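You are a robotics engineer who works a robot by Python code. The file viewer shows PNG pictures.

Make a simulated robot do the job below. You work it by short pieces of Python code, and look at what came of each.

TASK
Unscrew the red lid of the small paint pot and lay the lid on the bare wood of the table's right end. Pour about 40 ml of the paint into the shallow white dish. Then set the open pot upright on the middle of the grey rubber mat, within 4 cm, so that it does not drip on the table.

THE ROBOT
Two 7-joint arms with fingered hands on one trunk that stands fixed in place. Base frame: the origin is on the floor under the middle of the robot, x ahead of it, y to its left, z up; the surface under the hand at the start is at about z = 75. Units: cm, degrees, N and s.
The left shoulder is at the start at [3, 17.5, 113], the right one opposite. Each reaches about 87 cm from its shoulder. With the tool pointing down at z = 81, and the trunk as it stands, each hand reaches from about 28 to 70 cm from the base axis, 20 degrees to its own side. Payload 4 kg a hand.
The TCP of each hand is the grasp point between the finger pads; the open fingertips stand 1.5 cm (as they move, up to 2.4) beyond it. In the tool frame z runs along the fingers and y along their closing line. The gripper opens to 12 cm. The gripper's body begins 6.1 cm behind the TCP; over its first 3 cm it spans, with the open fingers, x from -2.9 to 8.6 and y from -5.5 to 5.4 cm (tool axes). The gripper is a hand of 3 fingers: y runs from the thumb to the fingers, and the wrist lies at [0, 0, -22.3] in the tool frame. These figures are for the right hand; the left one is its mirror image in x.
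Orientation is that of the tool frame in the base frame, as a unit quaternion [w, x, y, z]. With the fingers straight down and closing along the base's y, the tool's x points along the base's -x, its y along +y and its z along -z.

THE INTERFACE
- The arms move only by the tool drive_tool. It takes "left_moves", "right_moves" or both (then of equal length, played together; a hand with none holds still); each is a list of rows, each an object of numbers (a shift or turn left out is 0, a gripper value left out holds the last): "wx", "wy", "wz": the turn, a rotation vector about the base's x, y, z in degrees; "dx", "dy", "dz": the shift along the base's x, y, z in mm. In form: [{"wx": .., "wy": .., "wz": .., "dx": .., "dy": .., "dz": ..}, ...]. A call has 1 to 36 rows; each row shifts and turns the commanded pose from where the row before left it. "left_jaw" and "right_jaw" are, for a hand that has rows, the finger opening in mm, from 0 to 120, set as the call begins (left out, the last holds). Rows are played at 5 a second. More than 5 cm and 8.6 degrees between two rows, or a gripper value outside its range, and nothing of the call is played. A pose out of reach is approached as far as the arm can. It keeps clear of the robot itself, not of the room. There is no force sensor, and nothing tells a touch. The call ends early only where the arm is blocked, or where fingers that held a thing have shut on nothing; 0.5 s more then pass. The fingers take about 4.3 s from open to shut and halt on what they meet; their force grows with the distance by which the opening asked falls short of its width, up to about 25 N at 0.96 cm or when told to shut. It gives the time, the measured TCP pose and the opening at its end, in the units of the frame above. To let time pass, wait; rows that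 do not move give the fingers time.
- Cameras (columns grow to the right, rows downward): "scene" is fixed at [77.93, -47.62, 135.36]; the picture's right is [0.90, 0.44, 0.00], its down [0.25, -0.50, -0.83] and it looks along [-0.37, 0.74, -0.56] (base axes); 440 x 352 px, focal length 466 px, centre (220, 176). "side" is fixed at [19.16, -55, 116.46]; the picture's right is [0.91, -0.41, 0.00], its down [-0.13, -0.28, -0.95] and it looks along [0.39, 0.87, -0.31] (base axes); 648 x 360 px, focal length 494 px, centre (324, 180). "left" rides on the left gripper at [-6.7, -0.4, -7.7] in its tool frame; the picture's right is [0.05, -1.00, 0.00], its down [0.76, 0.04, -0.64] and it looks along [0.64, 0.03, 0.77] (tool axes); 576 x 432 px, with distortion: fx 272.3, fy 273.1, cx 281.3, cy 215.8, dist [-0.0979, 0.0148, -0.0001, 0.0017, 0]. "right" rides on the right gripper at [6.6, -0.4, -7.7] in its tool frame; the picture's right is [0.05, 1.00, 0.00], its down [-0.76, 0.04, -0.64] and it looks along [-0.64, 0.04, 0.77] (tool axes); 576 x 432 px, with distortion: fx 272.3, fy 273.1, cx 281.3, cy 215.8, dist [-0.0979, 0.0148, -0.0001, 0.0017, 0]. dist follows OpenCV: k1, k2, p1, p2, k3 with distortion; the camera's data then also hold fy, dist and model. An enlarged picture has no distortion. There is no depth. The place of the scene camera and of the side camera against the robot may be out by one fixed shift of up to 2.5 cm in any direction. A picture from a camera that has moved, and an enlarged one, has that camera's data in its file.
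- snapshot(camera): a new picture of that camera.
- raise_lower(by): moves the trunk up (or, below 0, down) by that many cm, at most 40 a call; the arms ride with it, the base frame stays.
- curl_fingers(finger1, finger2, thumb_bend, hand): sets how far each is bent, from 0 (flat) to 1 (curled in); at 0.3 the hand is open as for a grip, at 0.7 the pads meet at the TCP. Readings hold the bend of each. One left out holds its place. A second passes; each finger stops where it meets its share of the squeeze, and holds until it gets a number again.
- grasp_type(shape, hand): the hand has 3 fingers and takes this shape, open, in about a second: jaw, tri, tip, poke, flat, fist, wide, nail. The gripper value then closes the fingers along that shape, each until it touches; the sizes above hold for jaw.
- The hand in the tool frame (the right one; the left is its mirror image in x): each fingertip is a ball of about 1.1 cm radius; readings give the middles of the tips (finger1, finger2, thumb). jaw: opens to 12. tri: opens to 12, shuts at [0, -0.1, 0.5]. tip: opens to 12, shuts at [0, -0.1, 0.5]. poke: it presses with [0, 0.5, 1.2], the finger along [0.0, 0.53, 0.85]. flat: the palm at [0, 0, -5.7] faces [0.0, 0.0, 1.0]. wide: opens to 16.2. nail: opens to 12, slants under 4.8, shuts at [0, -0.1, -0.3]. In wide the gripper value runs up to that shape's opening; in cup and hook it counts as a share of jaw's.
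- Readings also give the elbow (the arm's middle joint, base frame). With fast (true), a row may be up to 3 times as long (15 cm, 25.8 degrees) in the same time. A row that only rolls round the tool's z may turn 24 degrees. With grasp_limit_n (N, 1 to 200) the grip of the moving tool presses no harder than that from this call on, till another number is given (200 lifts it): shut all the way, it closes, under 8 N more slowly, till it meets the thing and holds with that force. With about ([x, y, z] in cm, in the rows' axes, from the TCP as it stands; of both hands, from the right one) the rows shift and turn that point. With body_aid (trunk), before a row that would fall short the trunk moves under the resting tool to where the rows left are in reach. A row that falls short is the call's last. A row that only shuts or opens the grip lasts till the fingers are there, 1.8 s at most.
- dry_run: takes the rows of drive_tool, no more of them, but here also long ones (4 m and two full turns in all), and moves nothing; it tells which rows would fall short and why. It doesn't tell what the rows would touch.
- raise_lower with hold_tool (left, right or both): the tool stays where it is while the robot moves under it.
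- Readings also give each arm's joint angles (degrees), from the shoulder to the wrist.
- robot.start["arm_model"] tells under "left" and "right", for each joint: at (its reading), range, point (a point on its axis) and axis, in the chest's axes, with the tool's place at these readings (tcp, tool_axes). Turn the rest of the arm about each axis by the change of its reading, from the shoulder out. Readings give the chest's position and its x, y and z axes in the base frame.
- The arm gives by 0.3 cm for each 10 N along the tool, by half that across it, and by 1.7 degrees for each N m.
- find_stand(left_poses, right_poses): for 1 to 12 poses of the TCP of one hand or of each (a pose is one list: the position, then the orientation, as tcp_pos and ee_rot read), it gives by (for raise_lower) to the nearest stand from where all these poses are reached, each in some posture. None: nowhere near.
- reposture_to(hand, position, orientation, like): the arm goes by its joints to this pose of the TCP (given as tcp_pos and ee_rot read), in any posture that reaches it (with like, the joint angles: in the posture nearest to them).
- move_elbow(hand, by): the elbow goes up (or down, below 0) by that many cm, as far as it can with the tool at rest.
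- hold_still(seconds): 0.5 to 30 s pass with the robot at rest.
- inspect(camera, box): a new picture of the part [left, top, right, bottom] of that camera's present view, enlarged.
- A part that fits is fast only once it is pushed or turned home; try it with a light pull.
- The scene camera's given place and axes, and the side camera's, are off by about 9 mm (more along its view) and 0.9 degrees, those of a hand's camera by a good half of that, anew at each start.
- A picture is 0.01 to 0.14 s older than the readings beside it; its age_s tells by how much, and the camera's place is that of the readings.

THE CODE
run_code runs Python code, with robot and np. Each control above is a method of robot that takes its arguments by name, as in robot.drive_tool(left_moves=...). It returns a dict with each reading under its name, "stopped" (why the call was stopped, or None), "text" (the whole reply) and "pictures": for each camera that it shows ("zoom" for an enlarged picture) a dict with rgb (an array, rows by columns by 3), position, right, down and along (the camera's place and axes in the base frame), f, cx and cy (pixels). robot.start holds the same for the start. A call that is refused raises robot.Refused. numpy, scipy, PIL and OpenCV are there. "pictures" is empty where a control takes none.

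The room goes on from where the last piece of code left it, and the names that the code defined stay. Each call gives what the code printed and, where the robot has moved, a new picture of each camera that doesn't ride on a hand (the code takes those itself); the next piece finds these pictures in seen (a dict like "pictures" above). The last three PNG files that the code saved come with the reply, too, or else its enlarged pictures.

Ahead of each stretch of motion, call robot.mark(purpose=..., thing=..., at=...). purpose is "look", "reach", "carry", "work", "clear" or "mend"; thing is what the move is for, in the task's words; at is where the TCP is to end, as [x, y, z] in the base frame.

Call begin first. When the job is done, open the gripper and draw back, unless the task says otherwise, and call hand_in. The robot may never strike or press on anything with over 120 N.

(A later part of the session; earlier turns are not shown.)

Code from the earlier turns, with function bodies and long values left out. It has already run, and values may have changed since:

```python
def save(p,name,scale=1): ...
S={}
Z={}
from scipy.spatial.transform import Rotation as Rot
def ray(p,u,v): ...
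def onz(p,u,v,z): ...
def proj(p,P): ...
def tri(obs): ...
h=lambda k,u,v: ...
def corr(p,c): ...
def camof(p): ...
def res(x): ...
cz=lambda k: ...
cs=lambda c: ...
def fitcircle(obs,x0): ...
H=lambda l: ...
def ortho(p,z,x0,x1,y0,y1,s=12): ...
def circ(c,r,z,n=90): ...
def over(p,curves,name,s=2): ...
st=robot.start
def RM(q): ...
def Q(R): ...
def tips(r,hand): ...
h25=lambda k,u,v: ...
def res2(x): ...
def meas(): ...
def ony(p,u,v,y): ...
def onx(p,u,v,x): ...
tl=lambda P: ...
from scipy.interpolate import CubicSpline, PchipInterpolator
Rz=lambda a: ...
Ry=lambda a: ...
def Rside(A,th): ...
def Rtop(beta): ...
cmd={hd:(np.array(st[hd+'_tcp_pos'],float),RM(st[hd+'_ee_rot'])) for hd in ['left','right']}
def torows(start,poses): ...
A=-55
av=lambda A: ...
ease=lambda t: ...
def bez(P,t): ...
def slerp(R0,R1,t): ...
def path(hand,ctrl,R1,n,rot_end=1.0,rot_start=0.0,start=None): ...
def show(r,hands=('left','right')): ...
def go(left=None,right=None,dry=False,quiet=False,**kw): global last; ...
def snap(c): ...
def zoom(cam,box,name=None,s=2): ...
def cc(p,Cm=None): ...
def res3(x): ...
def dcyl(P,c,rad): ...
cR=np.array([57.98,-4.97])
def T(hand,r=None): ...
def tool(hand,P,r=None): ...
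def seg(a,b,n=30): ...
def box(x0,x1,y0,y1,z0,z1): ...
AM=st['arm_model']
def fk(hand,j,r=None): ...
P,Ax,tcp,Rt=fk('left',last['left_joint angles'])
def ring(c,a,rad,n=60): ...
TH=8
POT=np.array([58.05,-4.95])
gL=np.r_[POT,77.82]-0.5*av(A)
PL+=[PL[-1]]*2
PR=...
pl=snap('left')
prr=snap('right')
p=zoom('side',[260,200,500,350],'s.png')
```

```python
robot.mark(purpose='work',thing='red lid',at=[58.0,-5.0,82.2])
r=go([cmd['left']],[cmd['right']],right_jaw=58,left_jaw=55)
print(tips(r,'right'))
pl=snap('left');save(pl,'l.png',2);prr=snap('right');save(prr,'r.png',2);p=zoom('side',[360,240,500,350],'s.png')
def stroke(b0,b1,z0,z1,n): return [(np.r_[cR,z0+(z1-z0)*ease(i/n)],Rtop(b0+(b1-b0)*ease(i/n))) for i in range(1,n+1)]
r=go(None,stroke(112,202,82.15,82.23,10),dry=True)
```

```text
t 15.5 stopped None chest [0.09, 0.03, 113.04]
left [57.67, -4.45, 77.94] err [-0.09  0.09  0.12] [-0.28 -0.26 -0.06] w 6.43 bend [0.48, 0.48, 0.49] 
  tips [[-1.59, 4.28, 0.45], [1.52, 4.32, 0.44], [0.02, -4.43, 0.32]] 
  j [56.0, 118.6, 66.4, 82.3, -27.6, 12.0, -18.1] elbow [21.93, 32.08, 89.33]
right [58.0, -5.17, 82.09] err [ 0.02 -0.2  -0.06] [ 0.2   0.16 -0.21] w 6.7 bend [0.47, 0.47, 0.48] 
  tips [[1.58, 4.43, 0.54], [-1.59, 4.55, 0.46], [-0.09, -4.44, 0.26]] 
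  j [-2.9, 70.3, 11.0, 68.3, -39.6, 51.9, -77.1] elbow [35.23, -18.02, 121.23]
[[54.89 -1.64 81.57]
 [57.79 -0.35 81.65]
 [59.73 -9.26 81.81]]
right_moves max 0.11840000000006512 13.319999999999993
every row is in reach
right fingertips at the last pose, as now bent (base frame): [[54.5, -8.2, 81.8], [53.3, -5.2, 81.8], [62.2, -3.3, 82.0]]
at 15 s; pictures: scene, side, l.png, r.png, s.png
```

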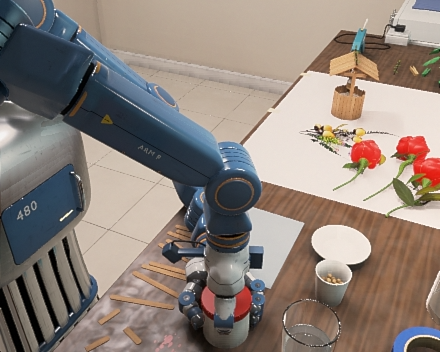

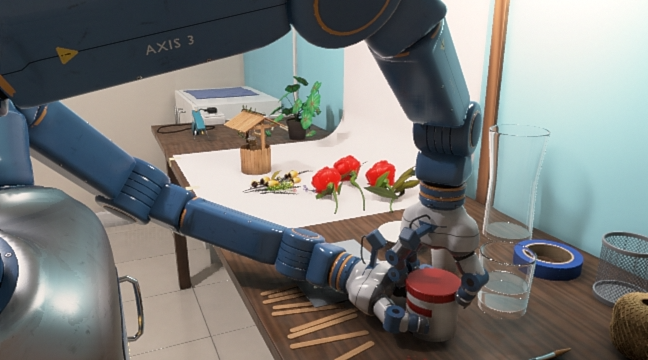

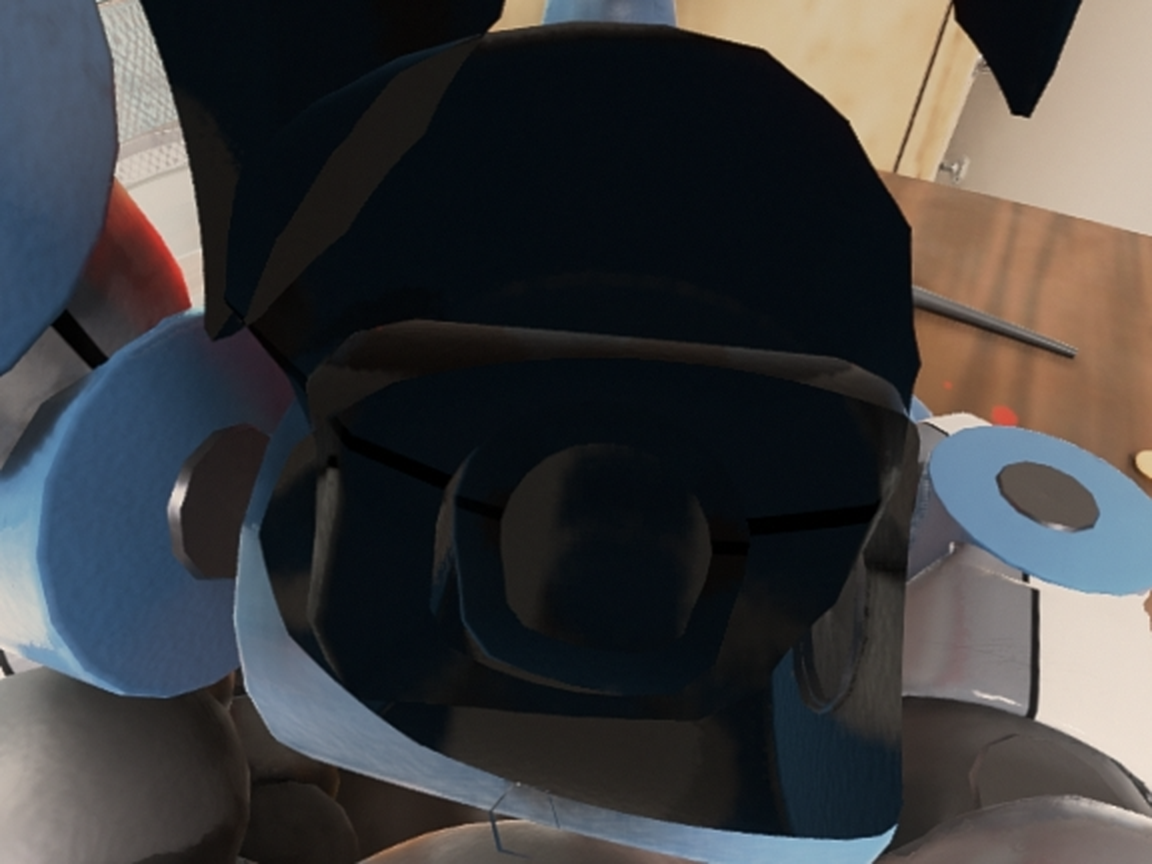

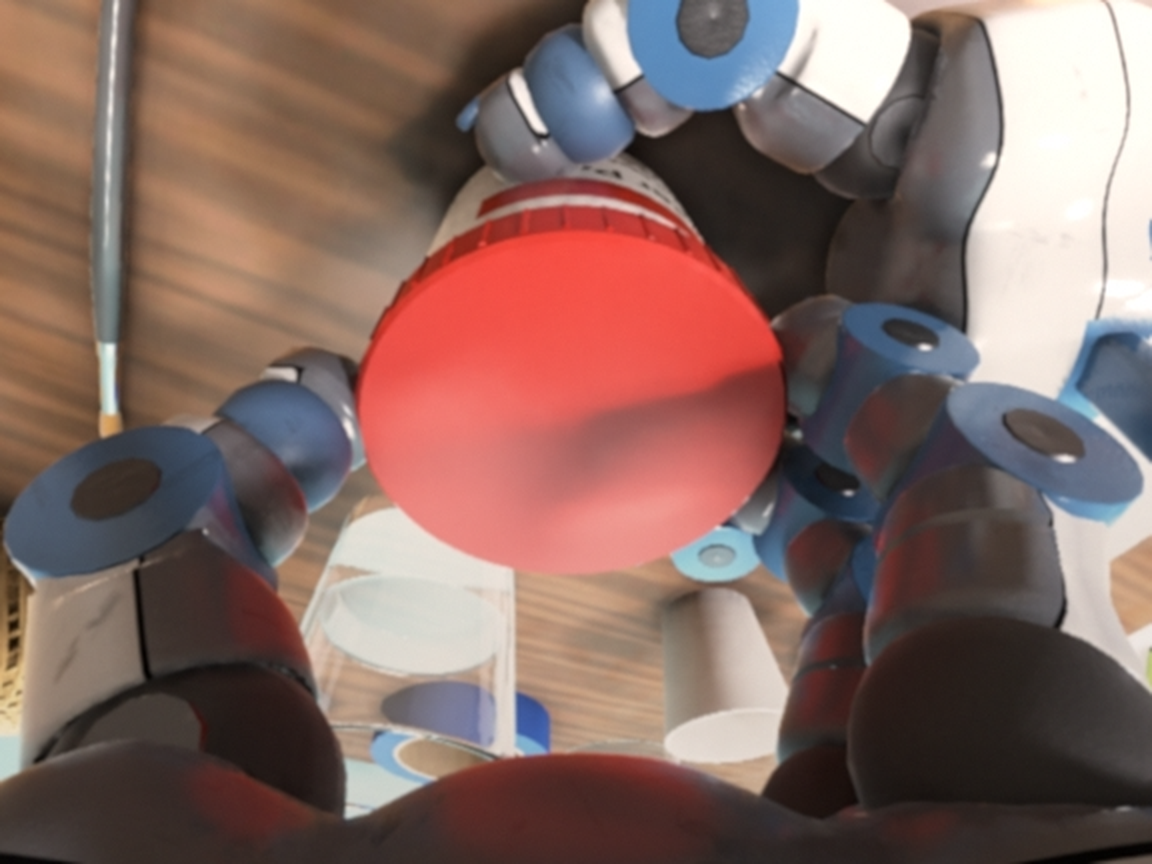

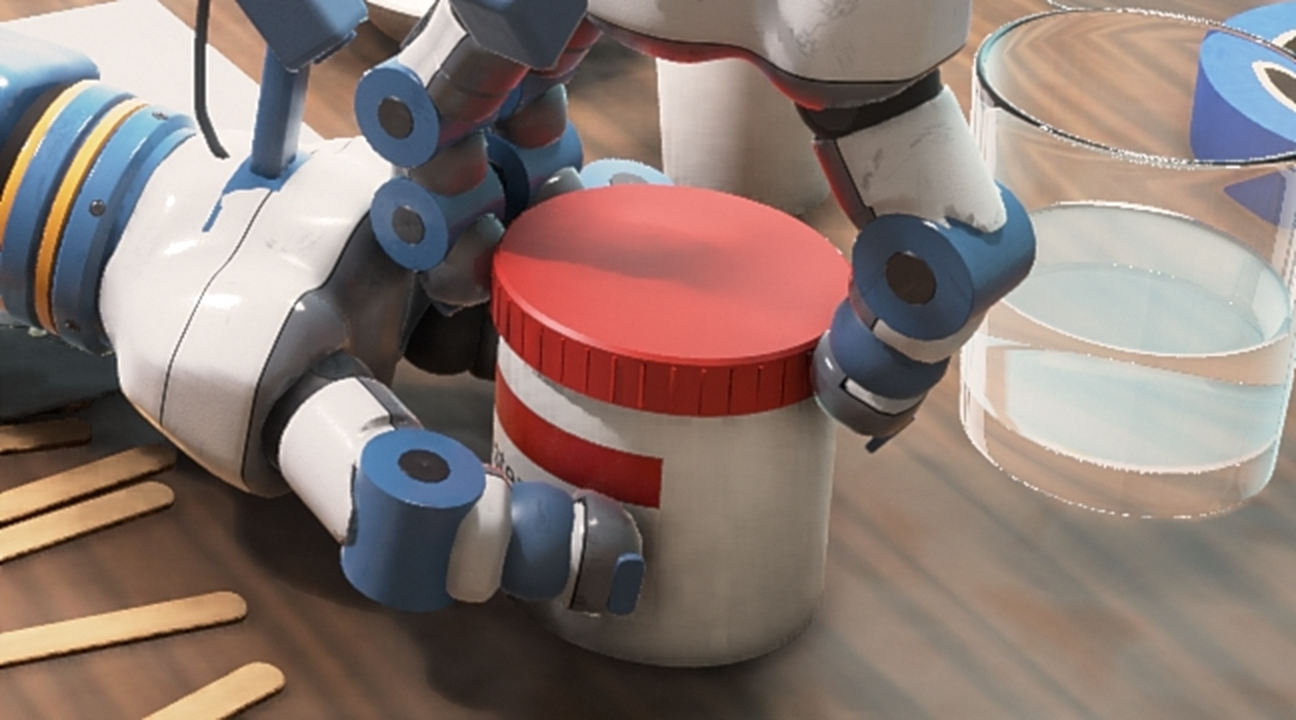

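```python
cL=cR+0.22*av(112)[:2]
lidpose=lambda b,z:(np.r_[cL,z]-0.22*av(b),Rtop(b))
def stroke(b0,b1,z0,z1,n): return [lidpose(b0+(b1-b0)*ease(i/n),z0+(z1-z0)*ease(i/n)) for i in range(1,n+1)]
def trap(n,k=2):
    w=np.ones(n)
    for i in range(k): w[i]=w[-1-i]=(i+1)/(k+1)
    return np.cumsum(w)/w.sum()
def stroke(b0,b1,z0,z1,n): return [lidpose(b0+(b1-b0)*t,z0+(z1-z0)*t) for t in trap(n)]
p0=zoom('side',[360,240,500,350]);sc0=zoom('scene',[166,252,286,352]);rr0=prr
r=go(None,stroke(112,202,82.15,82.25,13))
pl=snap('left');save(pl,'l.png',2);prr=snap('right');save(prr,'r.png',2);p=zoom('side',[360,240,500,350],'s.png')
```

```text
t 18.5 stopped None chest [0.09, 0.03, 113.04]
left [57.7, -4.41, 77.93] err [-0.06  0.13  0.11] [-0.3  -0.17  0.2 ] w 6.43 bend [0.48, 0.48, 0.49] 
  tips [[-1.63, 4.25, 0.52], [1.52, 4.32, 0.44], [0.02, -4.43, 0.32]] 
  j [56.0, 118.6, 66.4, 82.3, -27.6, 11.8, -18.1] elbow [21.93, 32.08, 89.33]
right [58.32, -4.75, 82.22] err [ 0.22 -0.07 -0.03] [ 0.    0.   -0.08] w 6.7 bend [0.47, 0.47, 0.48] 
  tips [[1.58, 4.44, 0.46], [-1.52, 4.56, 0.54], [-0.09, -4.44, 0.26]] 
  j [4.0, 72.9, 25.0, 67.5, -54.7, 58.2, -160.4] elbow [35.38, -20.53, 119.0]
at 18 s; pictures: scene, side, l.png, r.png, s.png
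```

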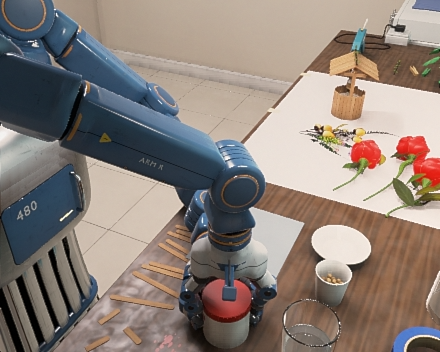

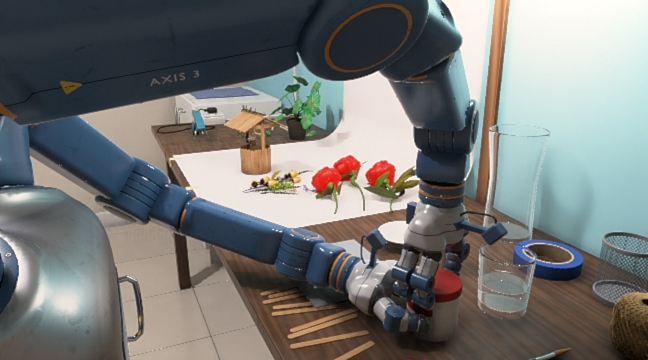

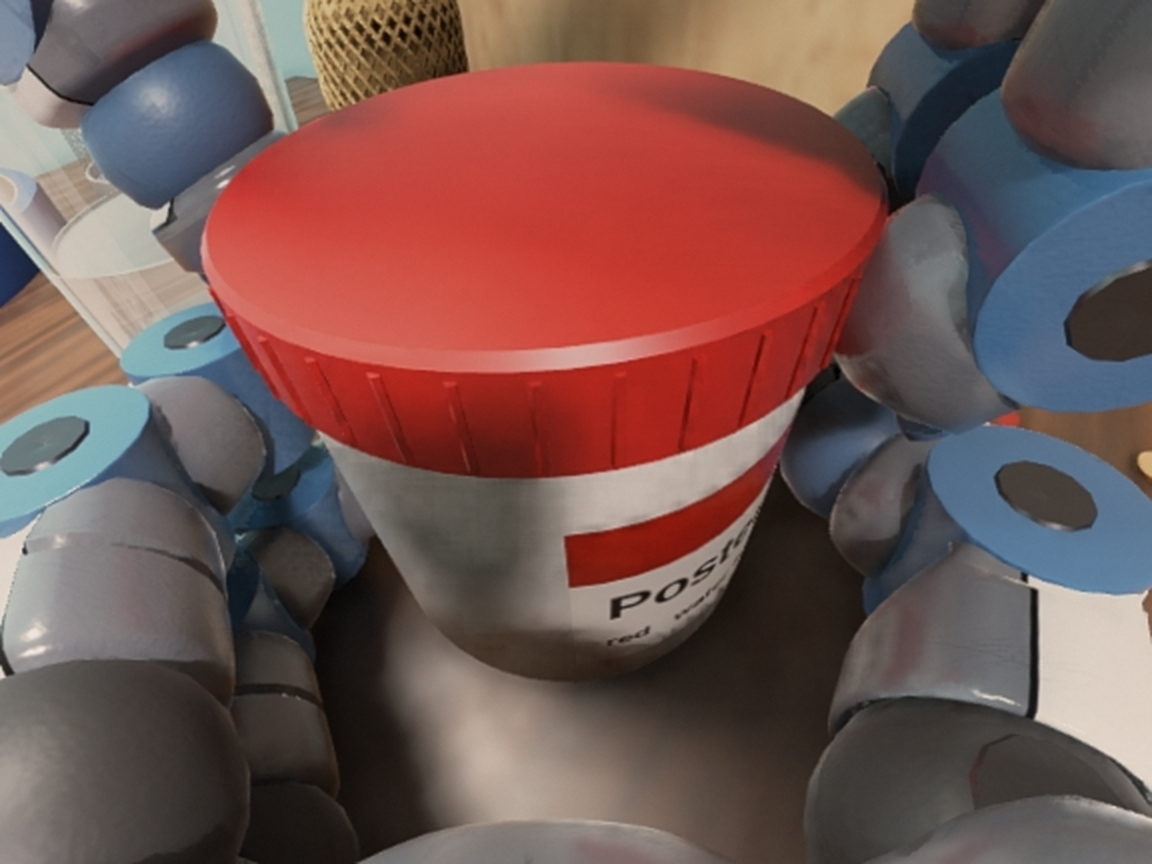

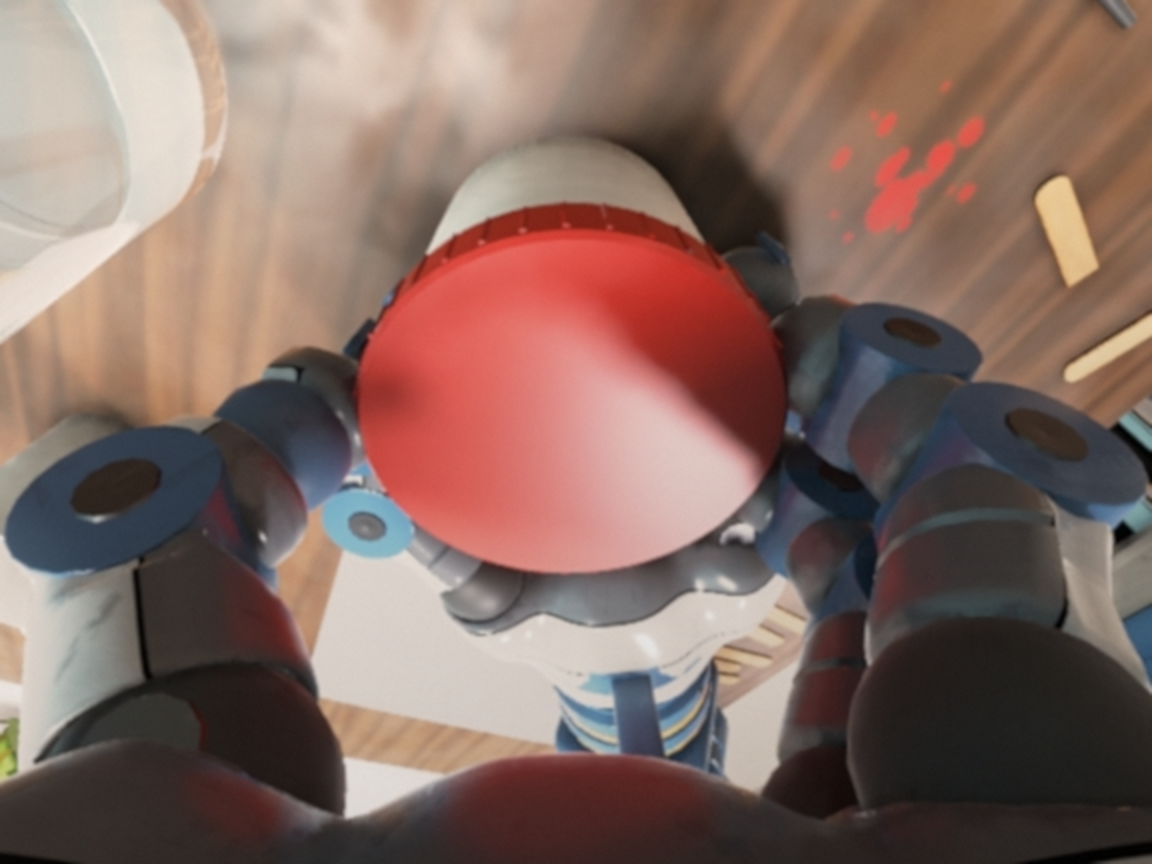

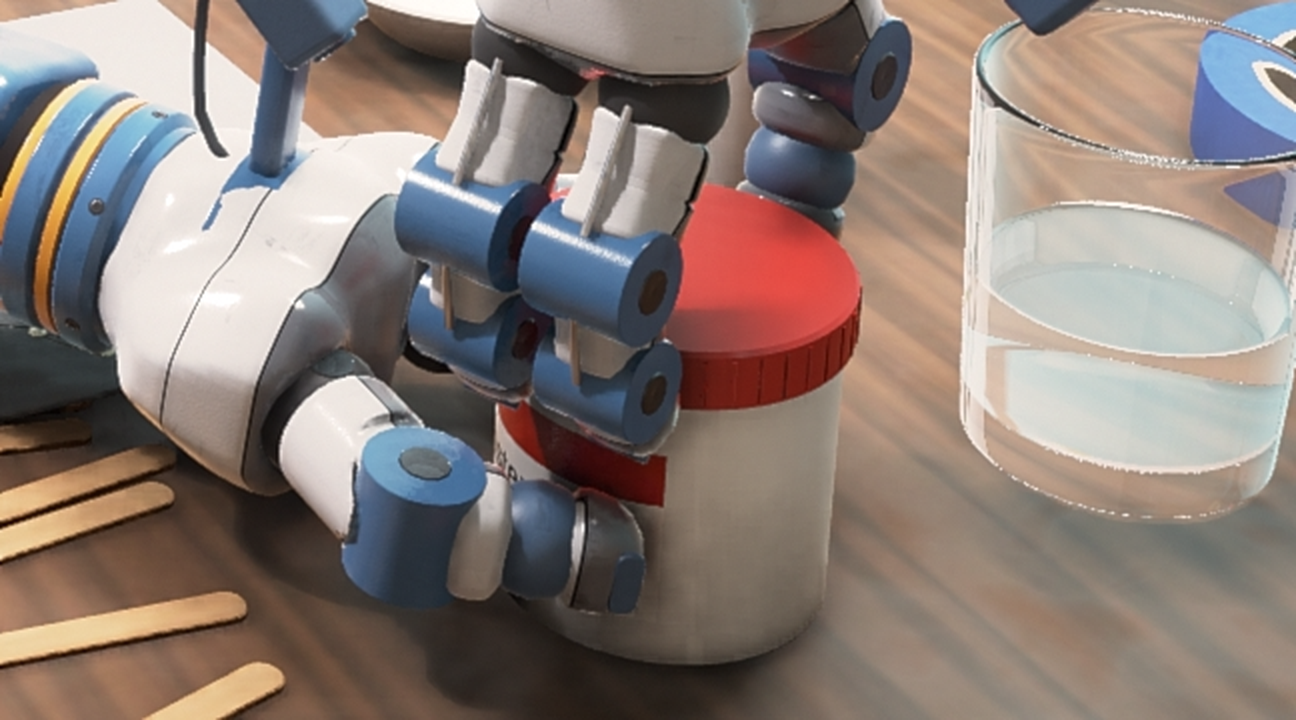

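```python
l_s1=pl
def cycle(bprev,b0,b1,z0,z1):
    go(None,[cmd['right']],right_jaw=80,quiet=True)
    lo=snap('left')
    zc=cmd['right'][0][2]
    r=go(None,stroke(bprev,b0,zc,z0,15),quiet=True);show(r,['right'])
    e=np.array(r['right_tcp_pos'])-cmd['right'][0]
    if r['stopped'] or np.abs(e).max()>0.35: print('check');return lo
    go(None,[cmd['right']],right_jaw=58,quiet=True)
    go(None,stroke(b0,b1,z0,z1,15))
    return lo
lo=cycle(202,101,206,82.27,82.39)
pl=snap('left');save(lo,'k.png',2);save(pl,'l.png',2);p=zoom('side',[360,240,500,350],'s.png')
```

```text
t 23.4 stopped None chest [0.08, 0.08, 113.03]
right [58.0, -5.04, 82.3] err [ 0.06 -0.06  0.03] [-0.11 -0.01 -0.09] w 8.07 bend [0.43, 0.43, 0.43] 
  tips [[1.56, 5.04, 0.49], [-1.52, 5.16, 0.51], [-0.04, -5.13, 0.32]] 
  j [-4.1, 69.9, 9.1, 68.4, -37.7, 51.5, -67.0] elbow [35.41, -17.88, 121.63]
t 27.7 stopped None chest [0.08, 0.07, 113.03]
left [57.65, -4.43, 77.92] err [-0.11  0.11  0.1 ] [-0.31 -0.16  0.06] w 6.39 bend [0.49, 0.48, 0.49] 
  tips [[-1.59, 4.22, 0.44], [1.52, 4.32, 0.44], [0.02, -4.43, 0.32]] 
  j [56.0, 118.7, 66.4, 82.2, -27.6, 11.9, -18.2] elbow [21.74, 31.99, 89.26]
right [58.23, -4.84, 82.51] err [ 0.13 -0.17  0.12] [-0.26  0.02  0.15] w 6.81 bend [0.47, 0.47, 0.47] 
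  tips [[1.64, 4.44, 0.53], [-1.47, 4.61, 0.41], [-0.02, -4.48, 0.34]] 
  j [4.3, 72.8, 25.6, 67.8, -55.5, 58.6, -164.2] elbow [35.9, -20.71, 118.7]
at 28 s; pictures: scene, side, k.png, l.png, s.png
```

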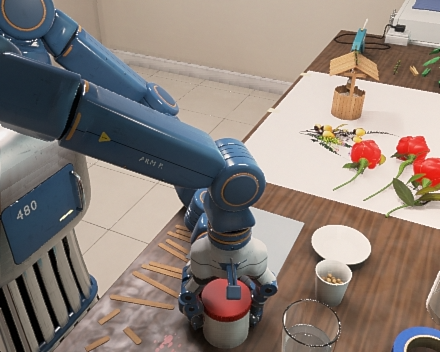

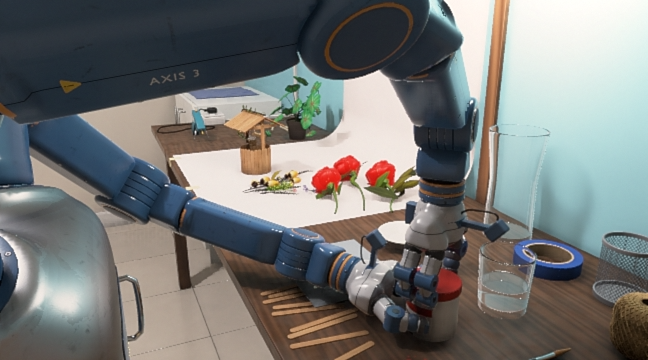

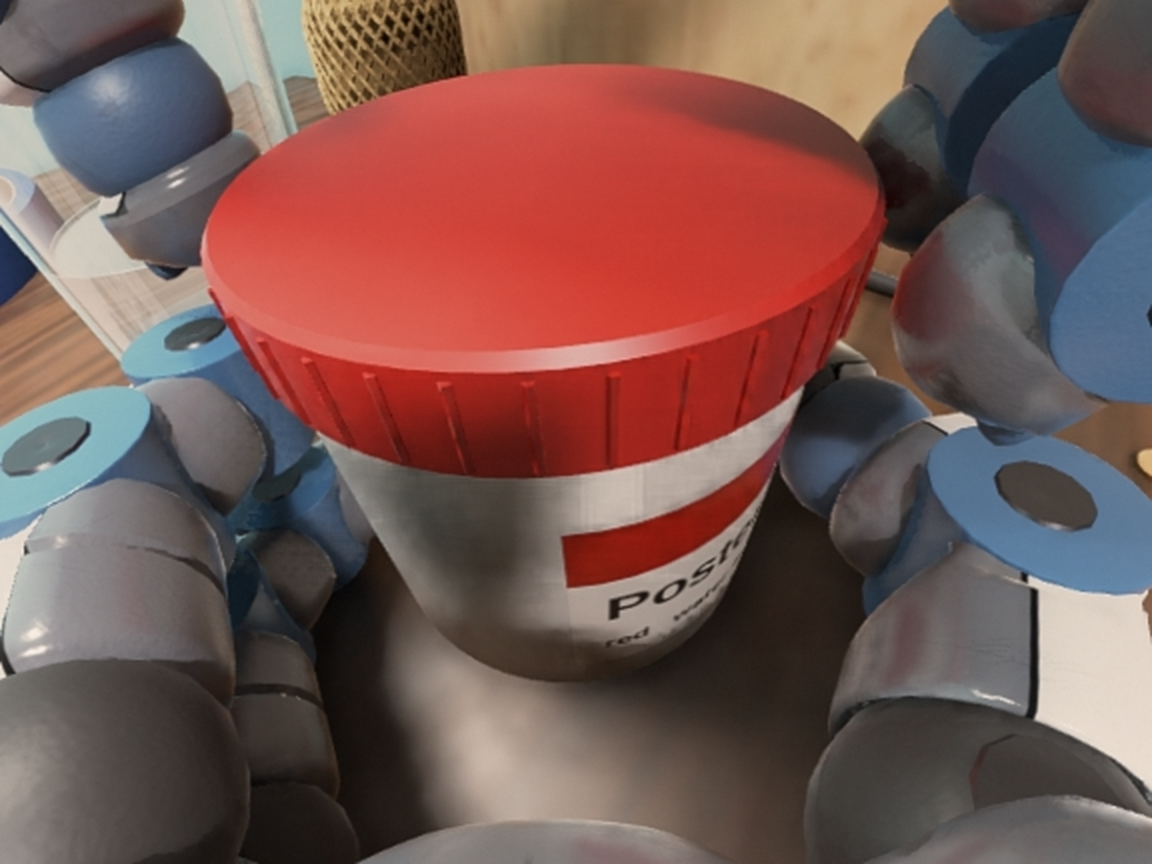

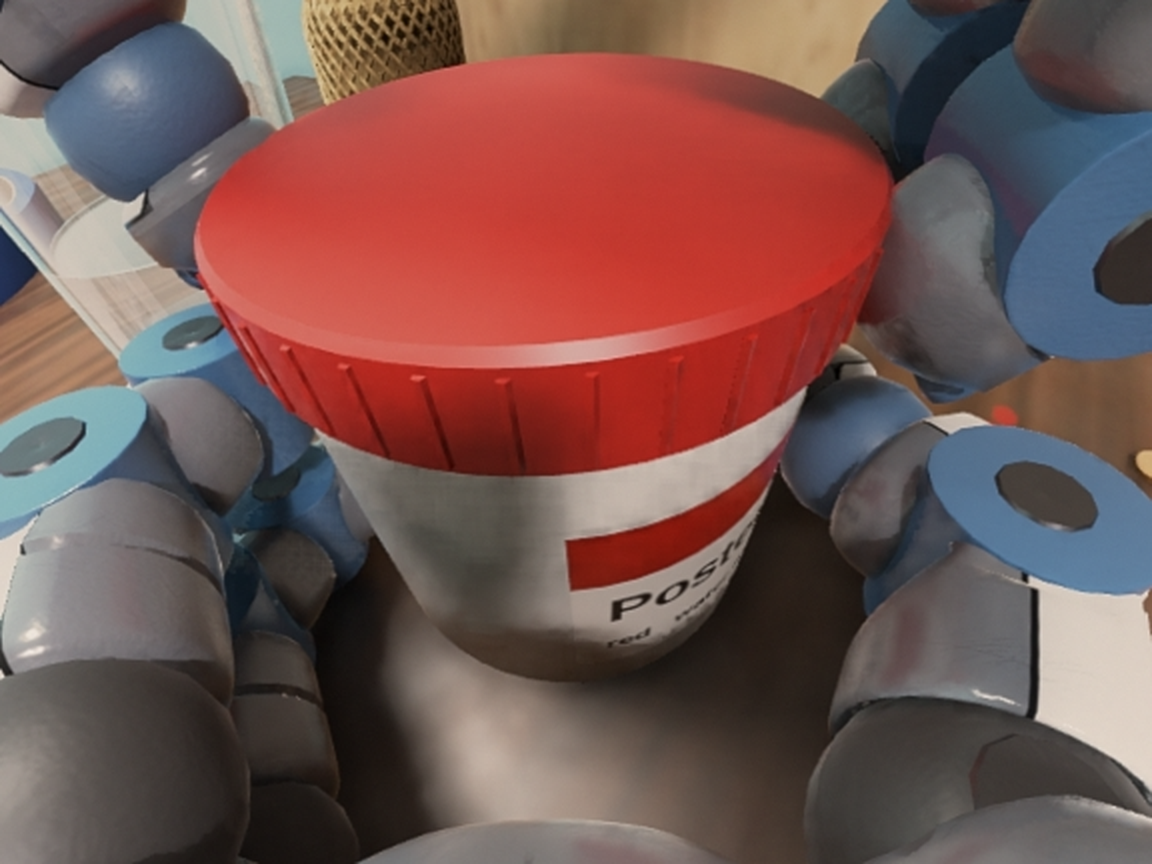

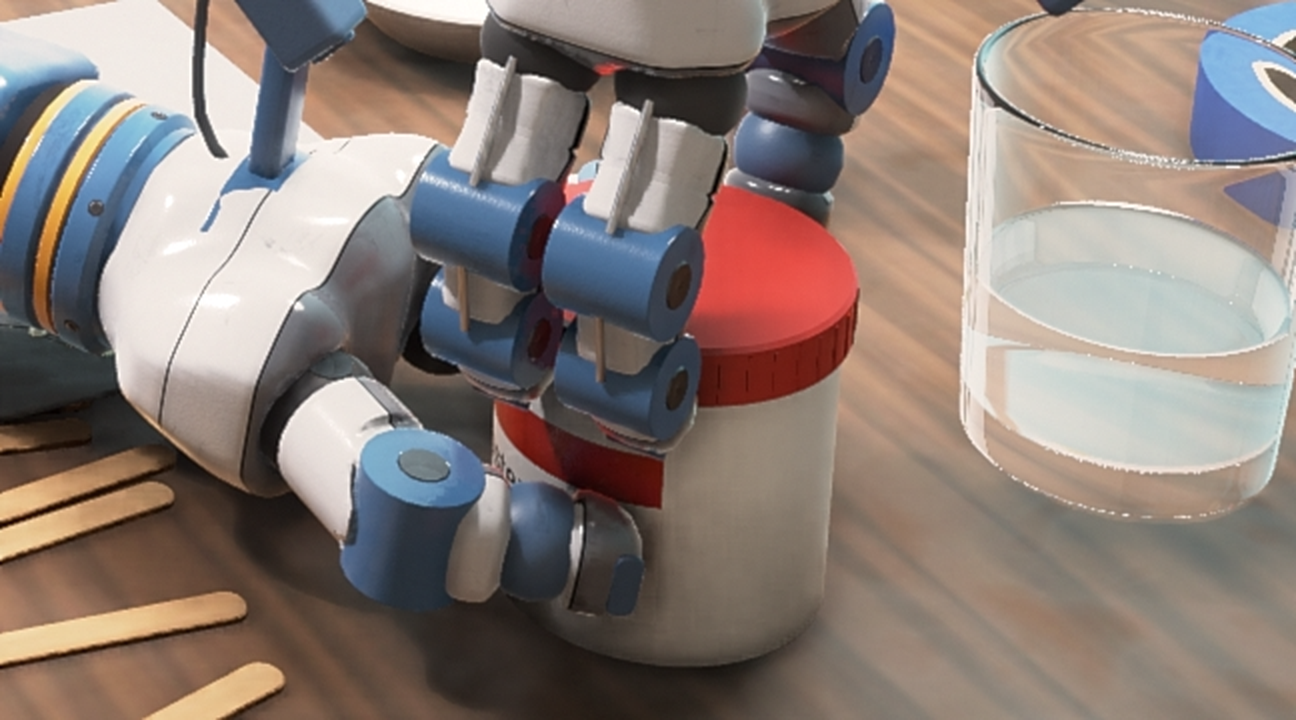

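```python
l_s2=pl
lo=cycle(206,100,207,82.38,82.52)
pl=snap('left');save(lo,'k.png',2);save(pl,'l.png',2);p=zoom('side',[360,240,500,350],'s.png')
```

```text
t 32.3 stopped None chest [-0.01, -0.04, 112.96]
right [58.04, -4.98, 82.52] err [0.1  0.   0.14] [ 0.11  0.01 -0.13] w 8.0 bend [0.44, 0.43, 0.44] 
  tips [[1.51, 4.97, 0.5], [-1.53, 5.09, 0.51], [0.01, -5.2, 0.32]] 
  j [-3.9, 69.6, 9.5, 68.7, -37.8, 51.4, -65.9] elbow [35.15, -17.7, 121.87]
t 36.8 stopped None chest [-0.01, -0.04, 112.96]
left [57.69, -4.42, 77.89] err [-0.07  0.12  0.07] [-0.28 -0.08 -0.12] w 6.39 bend [0.49, 0.49, 0.49] 
  tips [[-1.47, 4.3, 0.43], [1.53, 4.29, 0.5], [0.02, -4.43, 0.32]] 
  j [55.9, 118.5, 66.4, 82.2, -27.5, 11.9, -18.0] elbow [21.91, 32.09, 89.48]
right [58.16, -4.77, 82.54] err [ 0.07 -0.1   0.02] [ 0.04 -0.16  0.07] w 6.69 bend [0.47, 0.47, 0.48] 
  tips [[1.61, 4.46, 0.52], [-1.47, 4.51, 0.54], [0.02, -4.49, 0.24]] 
  j [4.6, 72.7, 26.3, 67.8, -55.7, 58.9, -165.2] elbow [36.02, -20.85, 118.8]
at 37 s; pictures: scene, side, k.png, l.png, s.png
```

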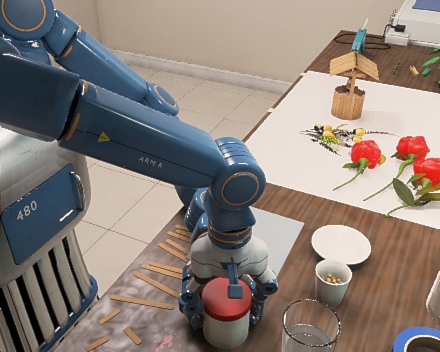

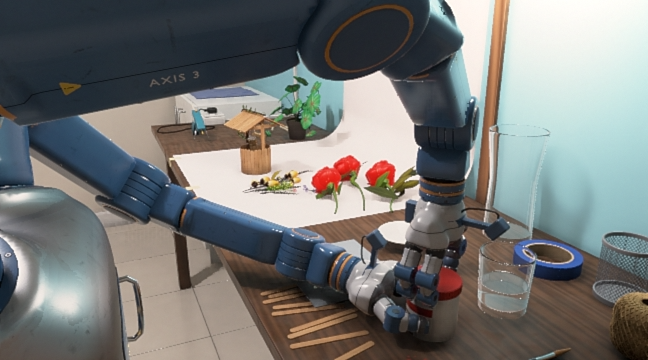

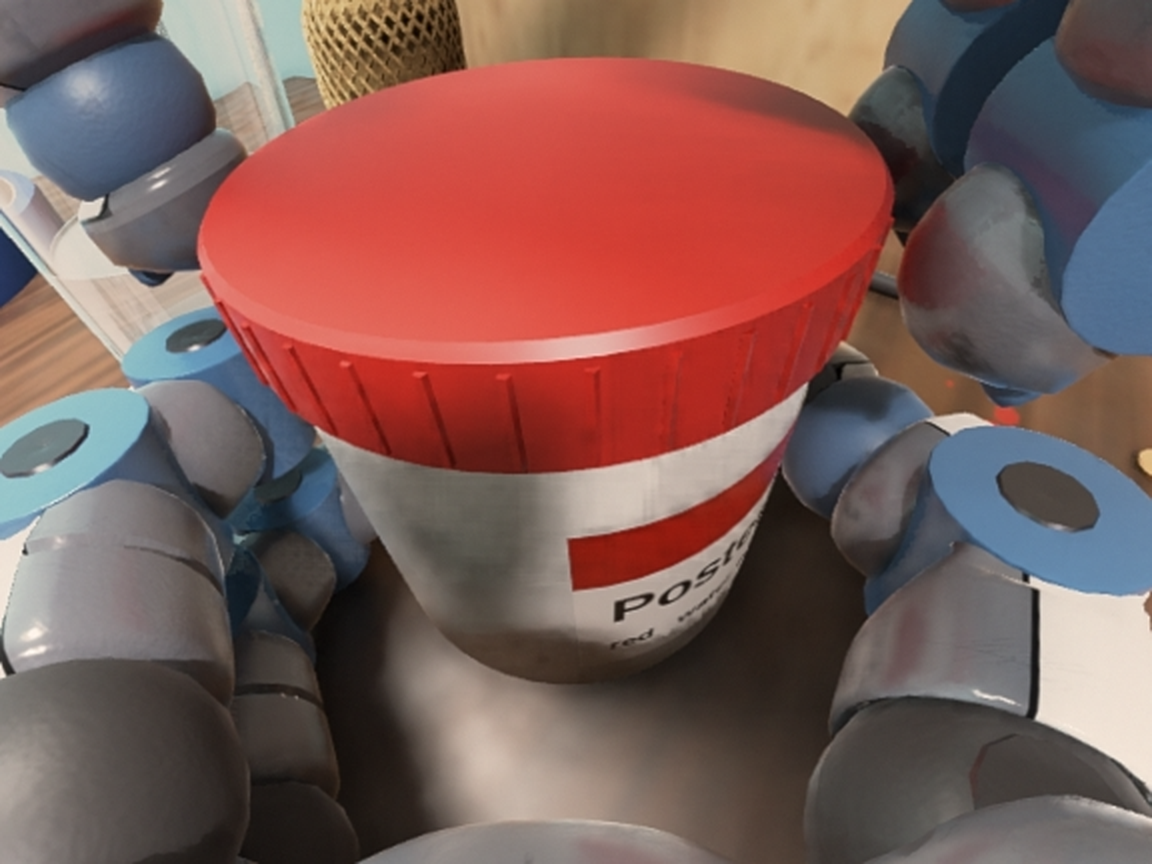

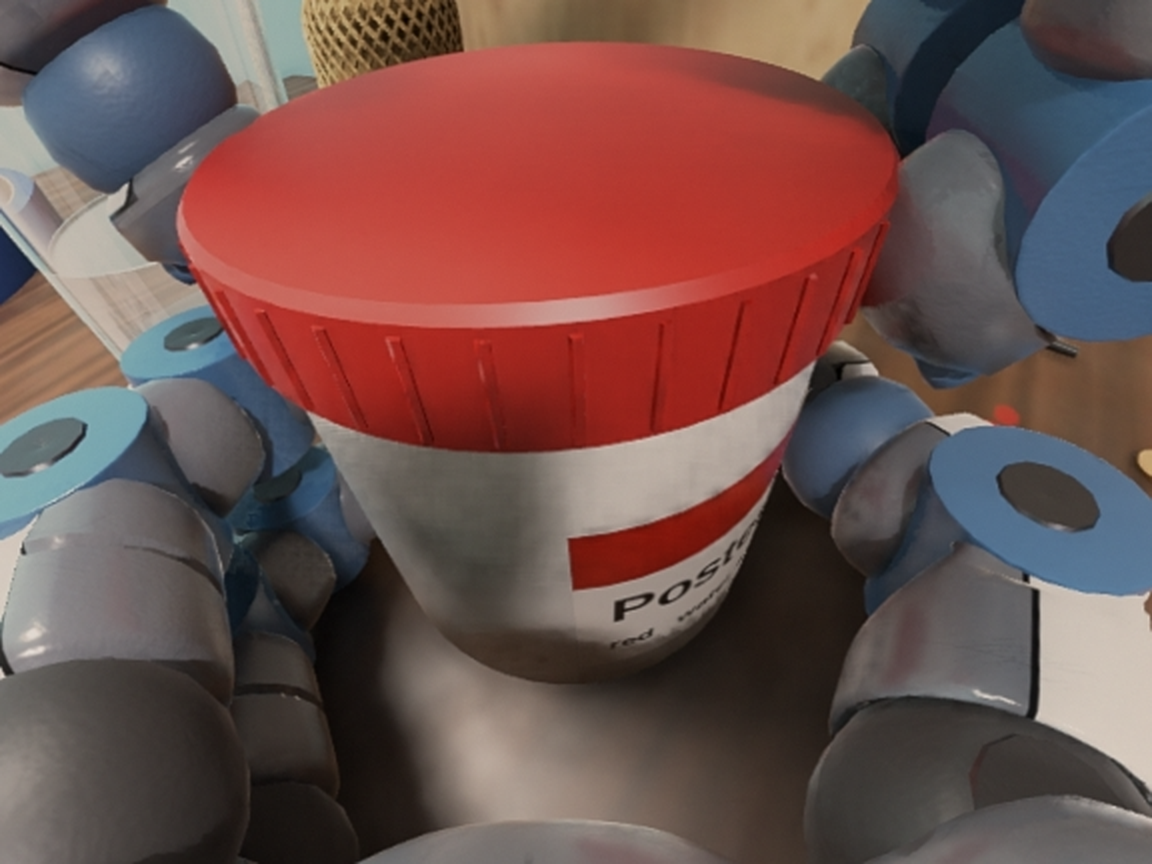

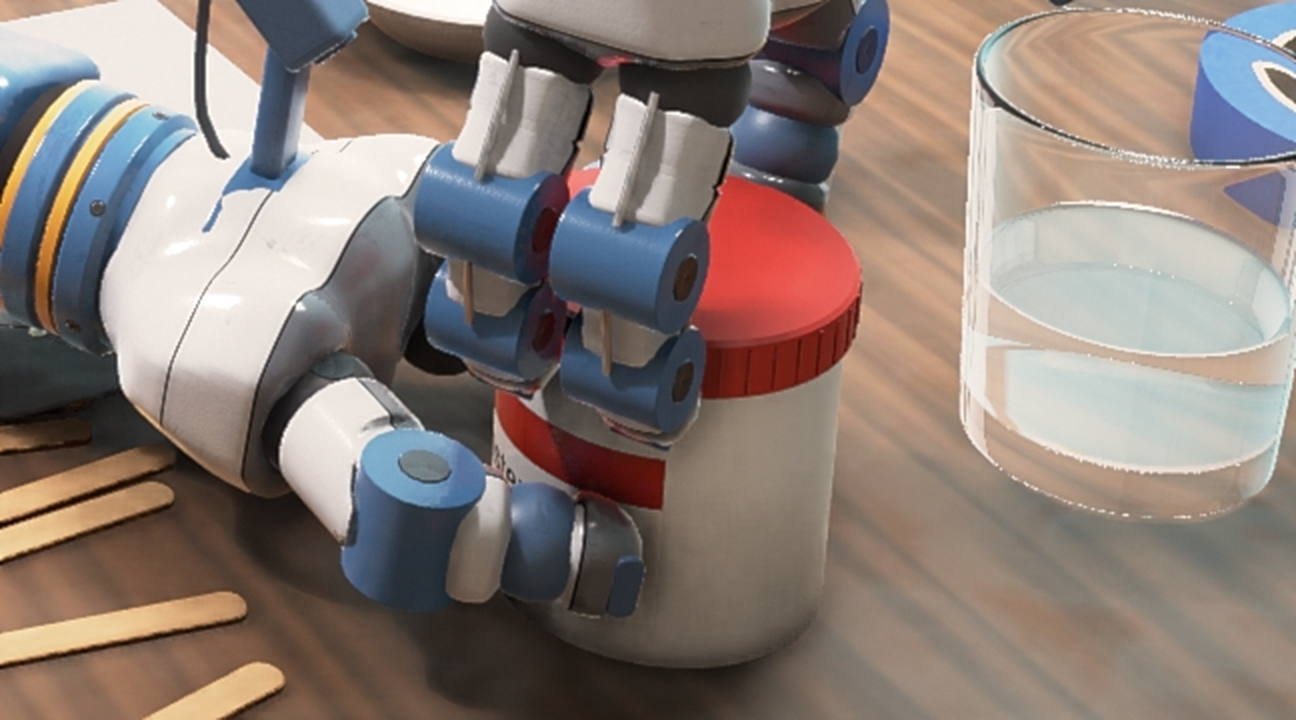

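```python
l_s3=pl
r=go(None,[lidpose(207,82.75),lidpose(207,83.02)])
pl=snap('left');save(pl,'l.png',2);p=zoom('scene',[166,252,286,352],'s.png')
```

```text
t 37.5 stopped None chest [-0.01, -0.04, 112.96]
left [57.68, -4.43, 77.89] err [-0.08  0.11  0.07] [-0.28 -0.08 -0.12] w 6.39 bend [0.49, 0.49, 0.49] 
  tips [[-1.47, 4.3, 0.43], [1.53, 4.29, 0.5], [0.02, -4.43, 0.32]] 
  j [55.9, 118.5, 66.4, 82.2, -27.5, 11.9, -18.0] elbow [21.91, 32.09, 89.48]
right [58.12, -4.82, 83.14] err [ 0.03 -0.15  0.12] [ 0.04 -0.16  0.07] w 6.69 bend [0.47, 0.47, 0.48] 
  tips [[1.53, 4.53, 0.55], [-1.47, 4.51, 0.54], [0.02, -4.49, 0.24]] 
  j [4.5, 72.0, 26.4, 68.1, -55.4, 59.3, -165.1] elbow [35.55, -20.82, 119.27]
at 38 s; pictures: scene, side, l.png, s.png
```

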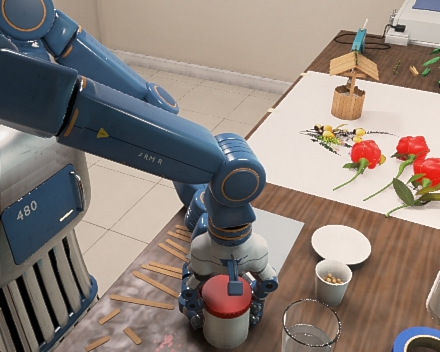

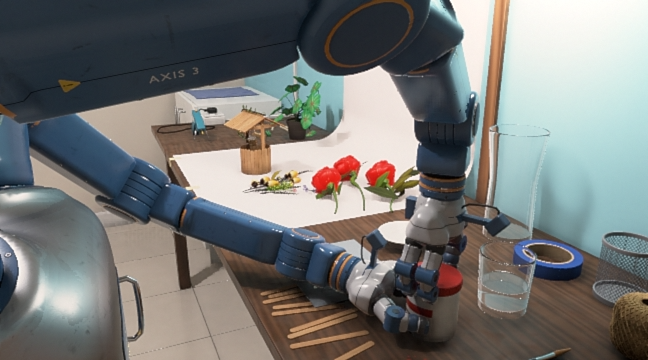

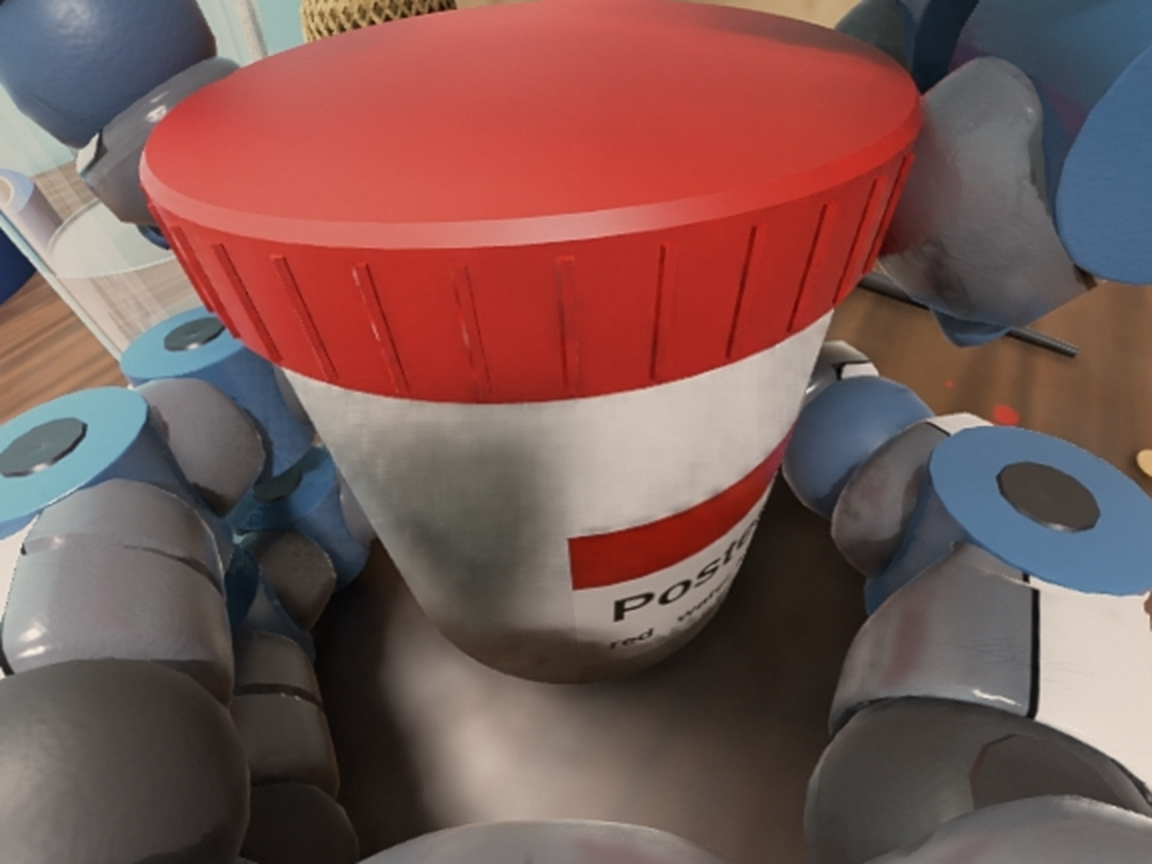

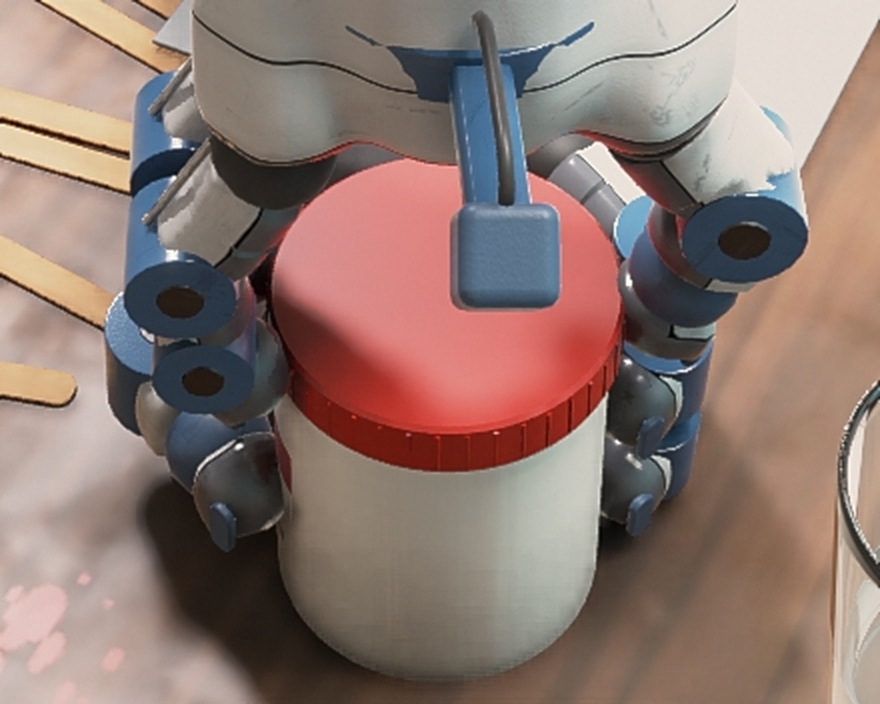

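```python
q=cc(Z['r1'])
print('brush',[onz(q,u/2,v/2,75.3) for u,v in [(277,0),(296,170),(311,305),(321,380)]])
print('glass',fitcircle([(q,H([(443,515),(525,461),(614,512),(520,577)])),(cc(S['side']),H([(958,505),(1010,482),(1073,512),(1022,531)])),(cc(S['scene']),[(282,322),(310,299),(341,325),(312,347)])],[72,-4,83,4]))
prr=snap('right');save(prr,'r.png',2)
print('lid now',fitcircle([(cc(pl),H([(145,165),(400,28),(580,0),(800,20),(915,100),(520,222),(300,213),(750,187)])),(cc(p),H([(276,290),(620,290),(445,430),(330,395),(570,392)]))],[58,-5,83,3.7]))
print('lid bottom',fitcircle([(cc(pl),H([(275,365),(400,398),(530,404),(700,371),(833,310)])),(cc(p),H([(300,415),(360,455),(445,471),(540,450),(606,400)]))],[58,-5,82,3.85]))
def spline_path(hand,wps,n,start=None,k=3):
    p0,R0=start if start is not None else cmd[hand]
    P=np.array([p0]+[w[0] for w in wps],float);Rs=[R0]+[w[1] for w in wps]
    rv=np.array([Rot.from_matrix(R@R0.T).as_rotvec(degrees=True) for R in Rs])
    s=np.r_[0,np.cumsum(np.sqrt((np.diff(P,axis=0)**2).sum(1)+(0.15*np.linalg.norm(np.diff(rv,axis=0),axis=1))**2))]
    fp=PchipInterpolator(s,P);fr=PchipInterpolator(s,rv)
    return [(fp(t*s[-1]),Rot.from_rotvec(fr(t*s[-1]),degrees=True).as_matrix()@R0) for t in trap(n,k)]
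LID=np.array([63.3,-12.2])
PR=spline_path('right',[([58.15,-4.9,85.0],Rtop(206)),([59.2,-8.3,86.0],Rtop(194)),([62.3,-12.0,84.6],Rtop(182)),([63.5,-12.2,81.0],Rtop(180)),([63.5,-12.2,76.9],Rtop(180))],18)
hp=np.array([[1.55,4.5,.5,1.1],[-1.55,4.5,.5,1.1],[0,-4.5,.3,1.25],[1.6,5.2,-2.6,1.5],[-1.6,5.2,-2.6,1.5],[0,-5.3,-2.7,1.8],[0,-3.8,-7,2.2],[-1.5,3.6,-7,1.8]])
def dvc(P,c,rad,top): return np.hypot(max(np.hypot(*(P[:2]-c))-rad,0),max(P[2]-top,0))
for pp,R in PR:
    W=pp+hp[:,:3]@R.T;lc=pp+R@[0,.22,1.25]
    print(pp,'glass %.1f pot %.1f lid-pot %.1f'%(min(dvc(w,[71,-5.1],4.1,84.3)-x for w,x in zip(W,hp[:,3])),min(dvc(w,POT,3.65,82.2)-x for w,x in zip(W,hp[:,3])),dvc(lc,POT,7.55,82.2)))
r=go(None,PR,dry=True)
```

```text
brush [array([ 52.32, -16.51,  75.3 ]), array([ 58.77, -16.7 ,  75.3 ]), array([ 65.48, -17.07,  75.3 ]), array([ 70.18, -17.31,  75.3 ])]
glass (array([70.88, -5.04, 84.21,  4.04]), np.float64(0.2127537234815451))
lid now (array([58.02, -4.8 , 83.32,  3.7 ]), np.float64(0.2832738412939779))
lid bottom (array([57.97, -4.71, 82.18,  3.91]), np.float64(0.09067572978884231))
[58.1  -4.67 83.42] glass 3.1 pot 0.0 lid-pot 0.0
[58.11 -4.73 84.18] glass 3.4 pot 0.6 lid-pot 0.7
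[58.15 -4.89 84.97] glass 3.7 pot 1.4 lid-pot 1.5
[58.31 -5.55 85.47] glass 3.4 pot 1.8 lid-pot 2.0
[58.66 -6.78 85.82] glass 2.9 pot 2.2 lid-pot 2.4
[59.09 -8.05 85.99] glass 2.7 pot 2.3 lid-pot 2.5
[59.65 -9.12 85.94] glass 2.5 pot 2.3 lid-pot 2.5
[ 60.45 -10.26  85.69] glass 2.4 pot 2.2 lid-pot 2.2
[ 61.32 -11.27  85.29] glass 2.5 pot 2.0 lid-pot 1.8
[ 62.08 -11.91  84.8 ] glass 2.6 pot 1.8 lid-pot 1.4
[ 62.64 -12.07  84.1 ] glass 2.4 pot 1.4 lid-pot 1.0
[ 63.16 -12.15  82.85] glass 1.8 pot 1.0 lid-pot 1.2
[ 63.48 -12.2   81.42] glass 1.5 pot 1.0 lid-pot 1.4
[ 63.5  -12.2   80.15] glass 1.5 pot 0.6 lid-pot 1.4
[ 63.5  -12.2   78.87] glass 1.5 pot 0.5 lid-pot 1.4
[ 63.5  -12.2   77.89] glass 1.5 pot 0.5 lid-pot 1.4
[ 63.5  -12.2   77.23] glass 1.5 pot 0.5 lid-pot 1.4
[ 63.5 -12.2  76.9] glass 1.5 pot 0.5 lid-pot 1.4
right_moves max 14.57642407305334 4.405958809990237
every row is in reach
right fingertips at the last pose, as now bent (base frame): [[59.1, -13.7, 76.5], [59.1, -10.7, 76.5], [68.1, -12.2, 76.6]]
at 38 s; pictures: scene, side, r.png
```

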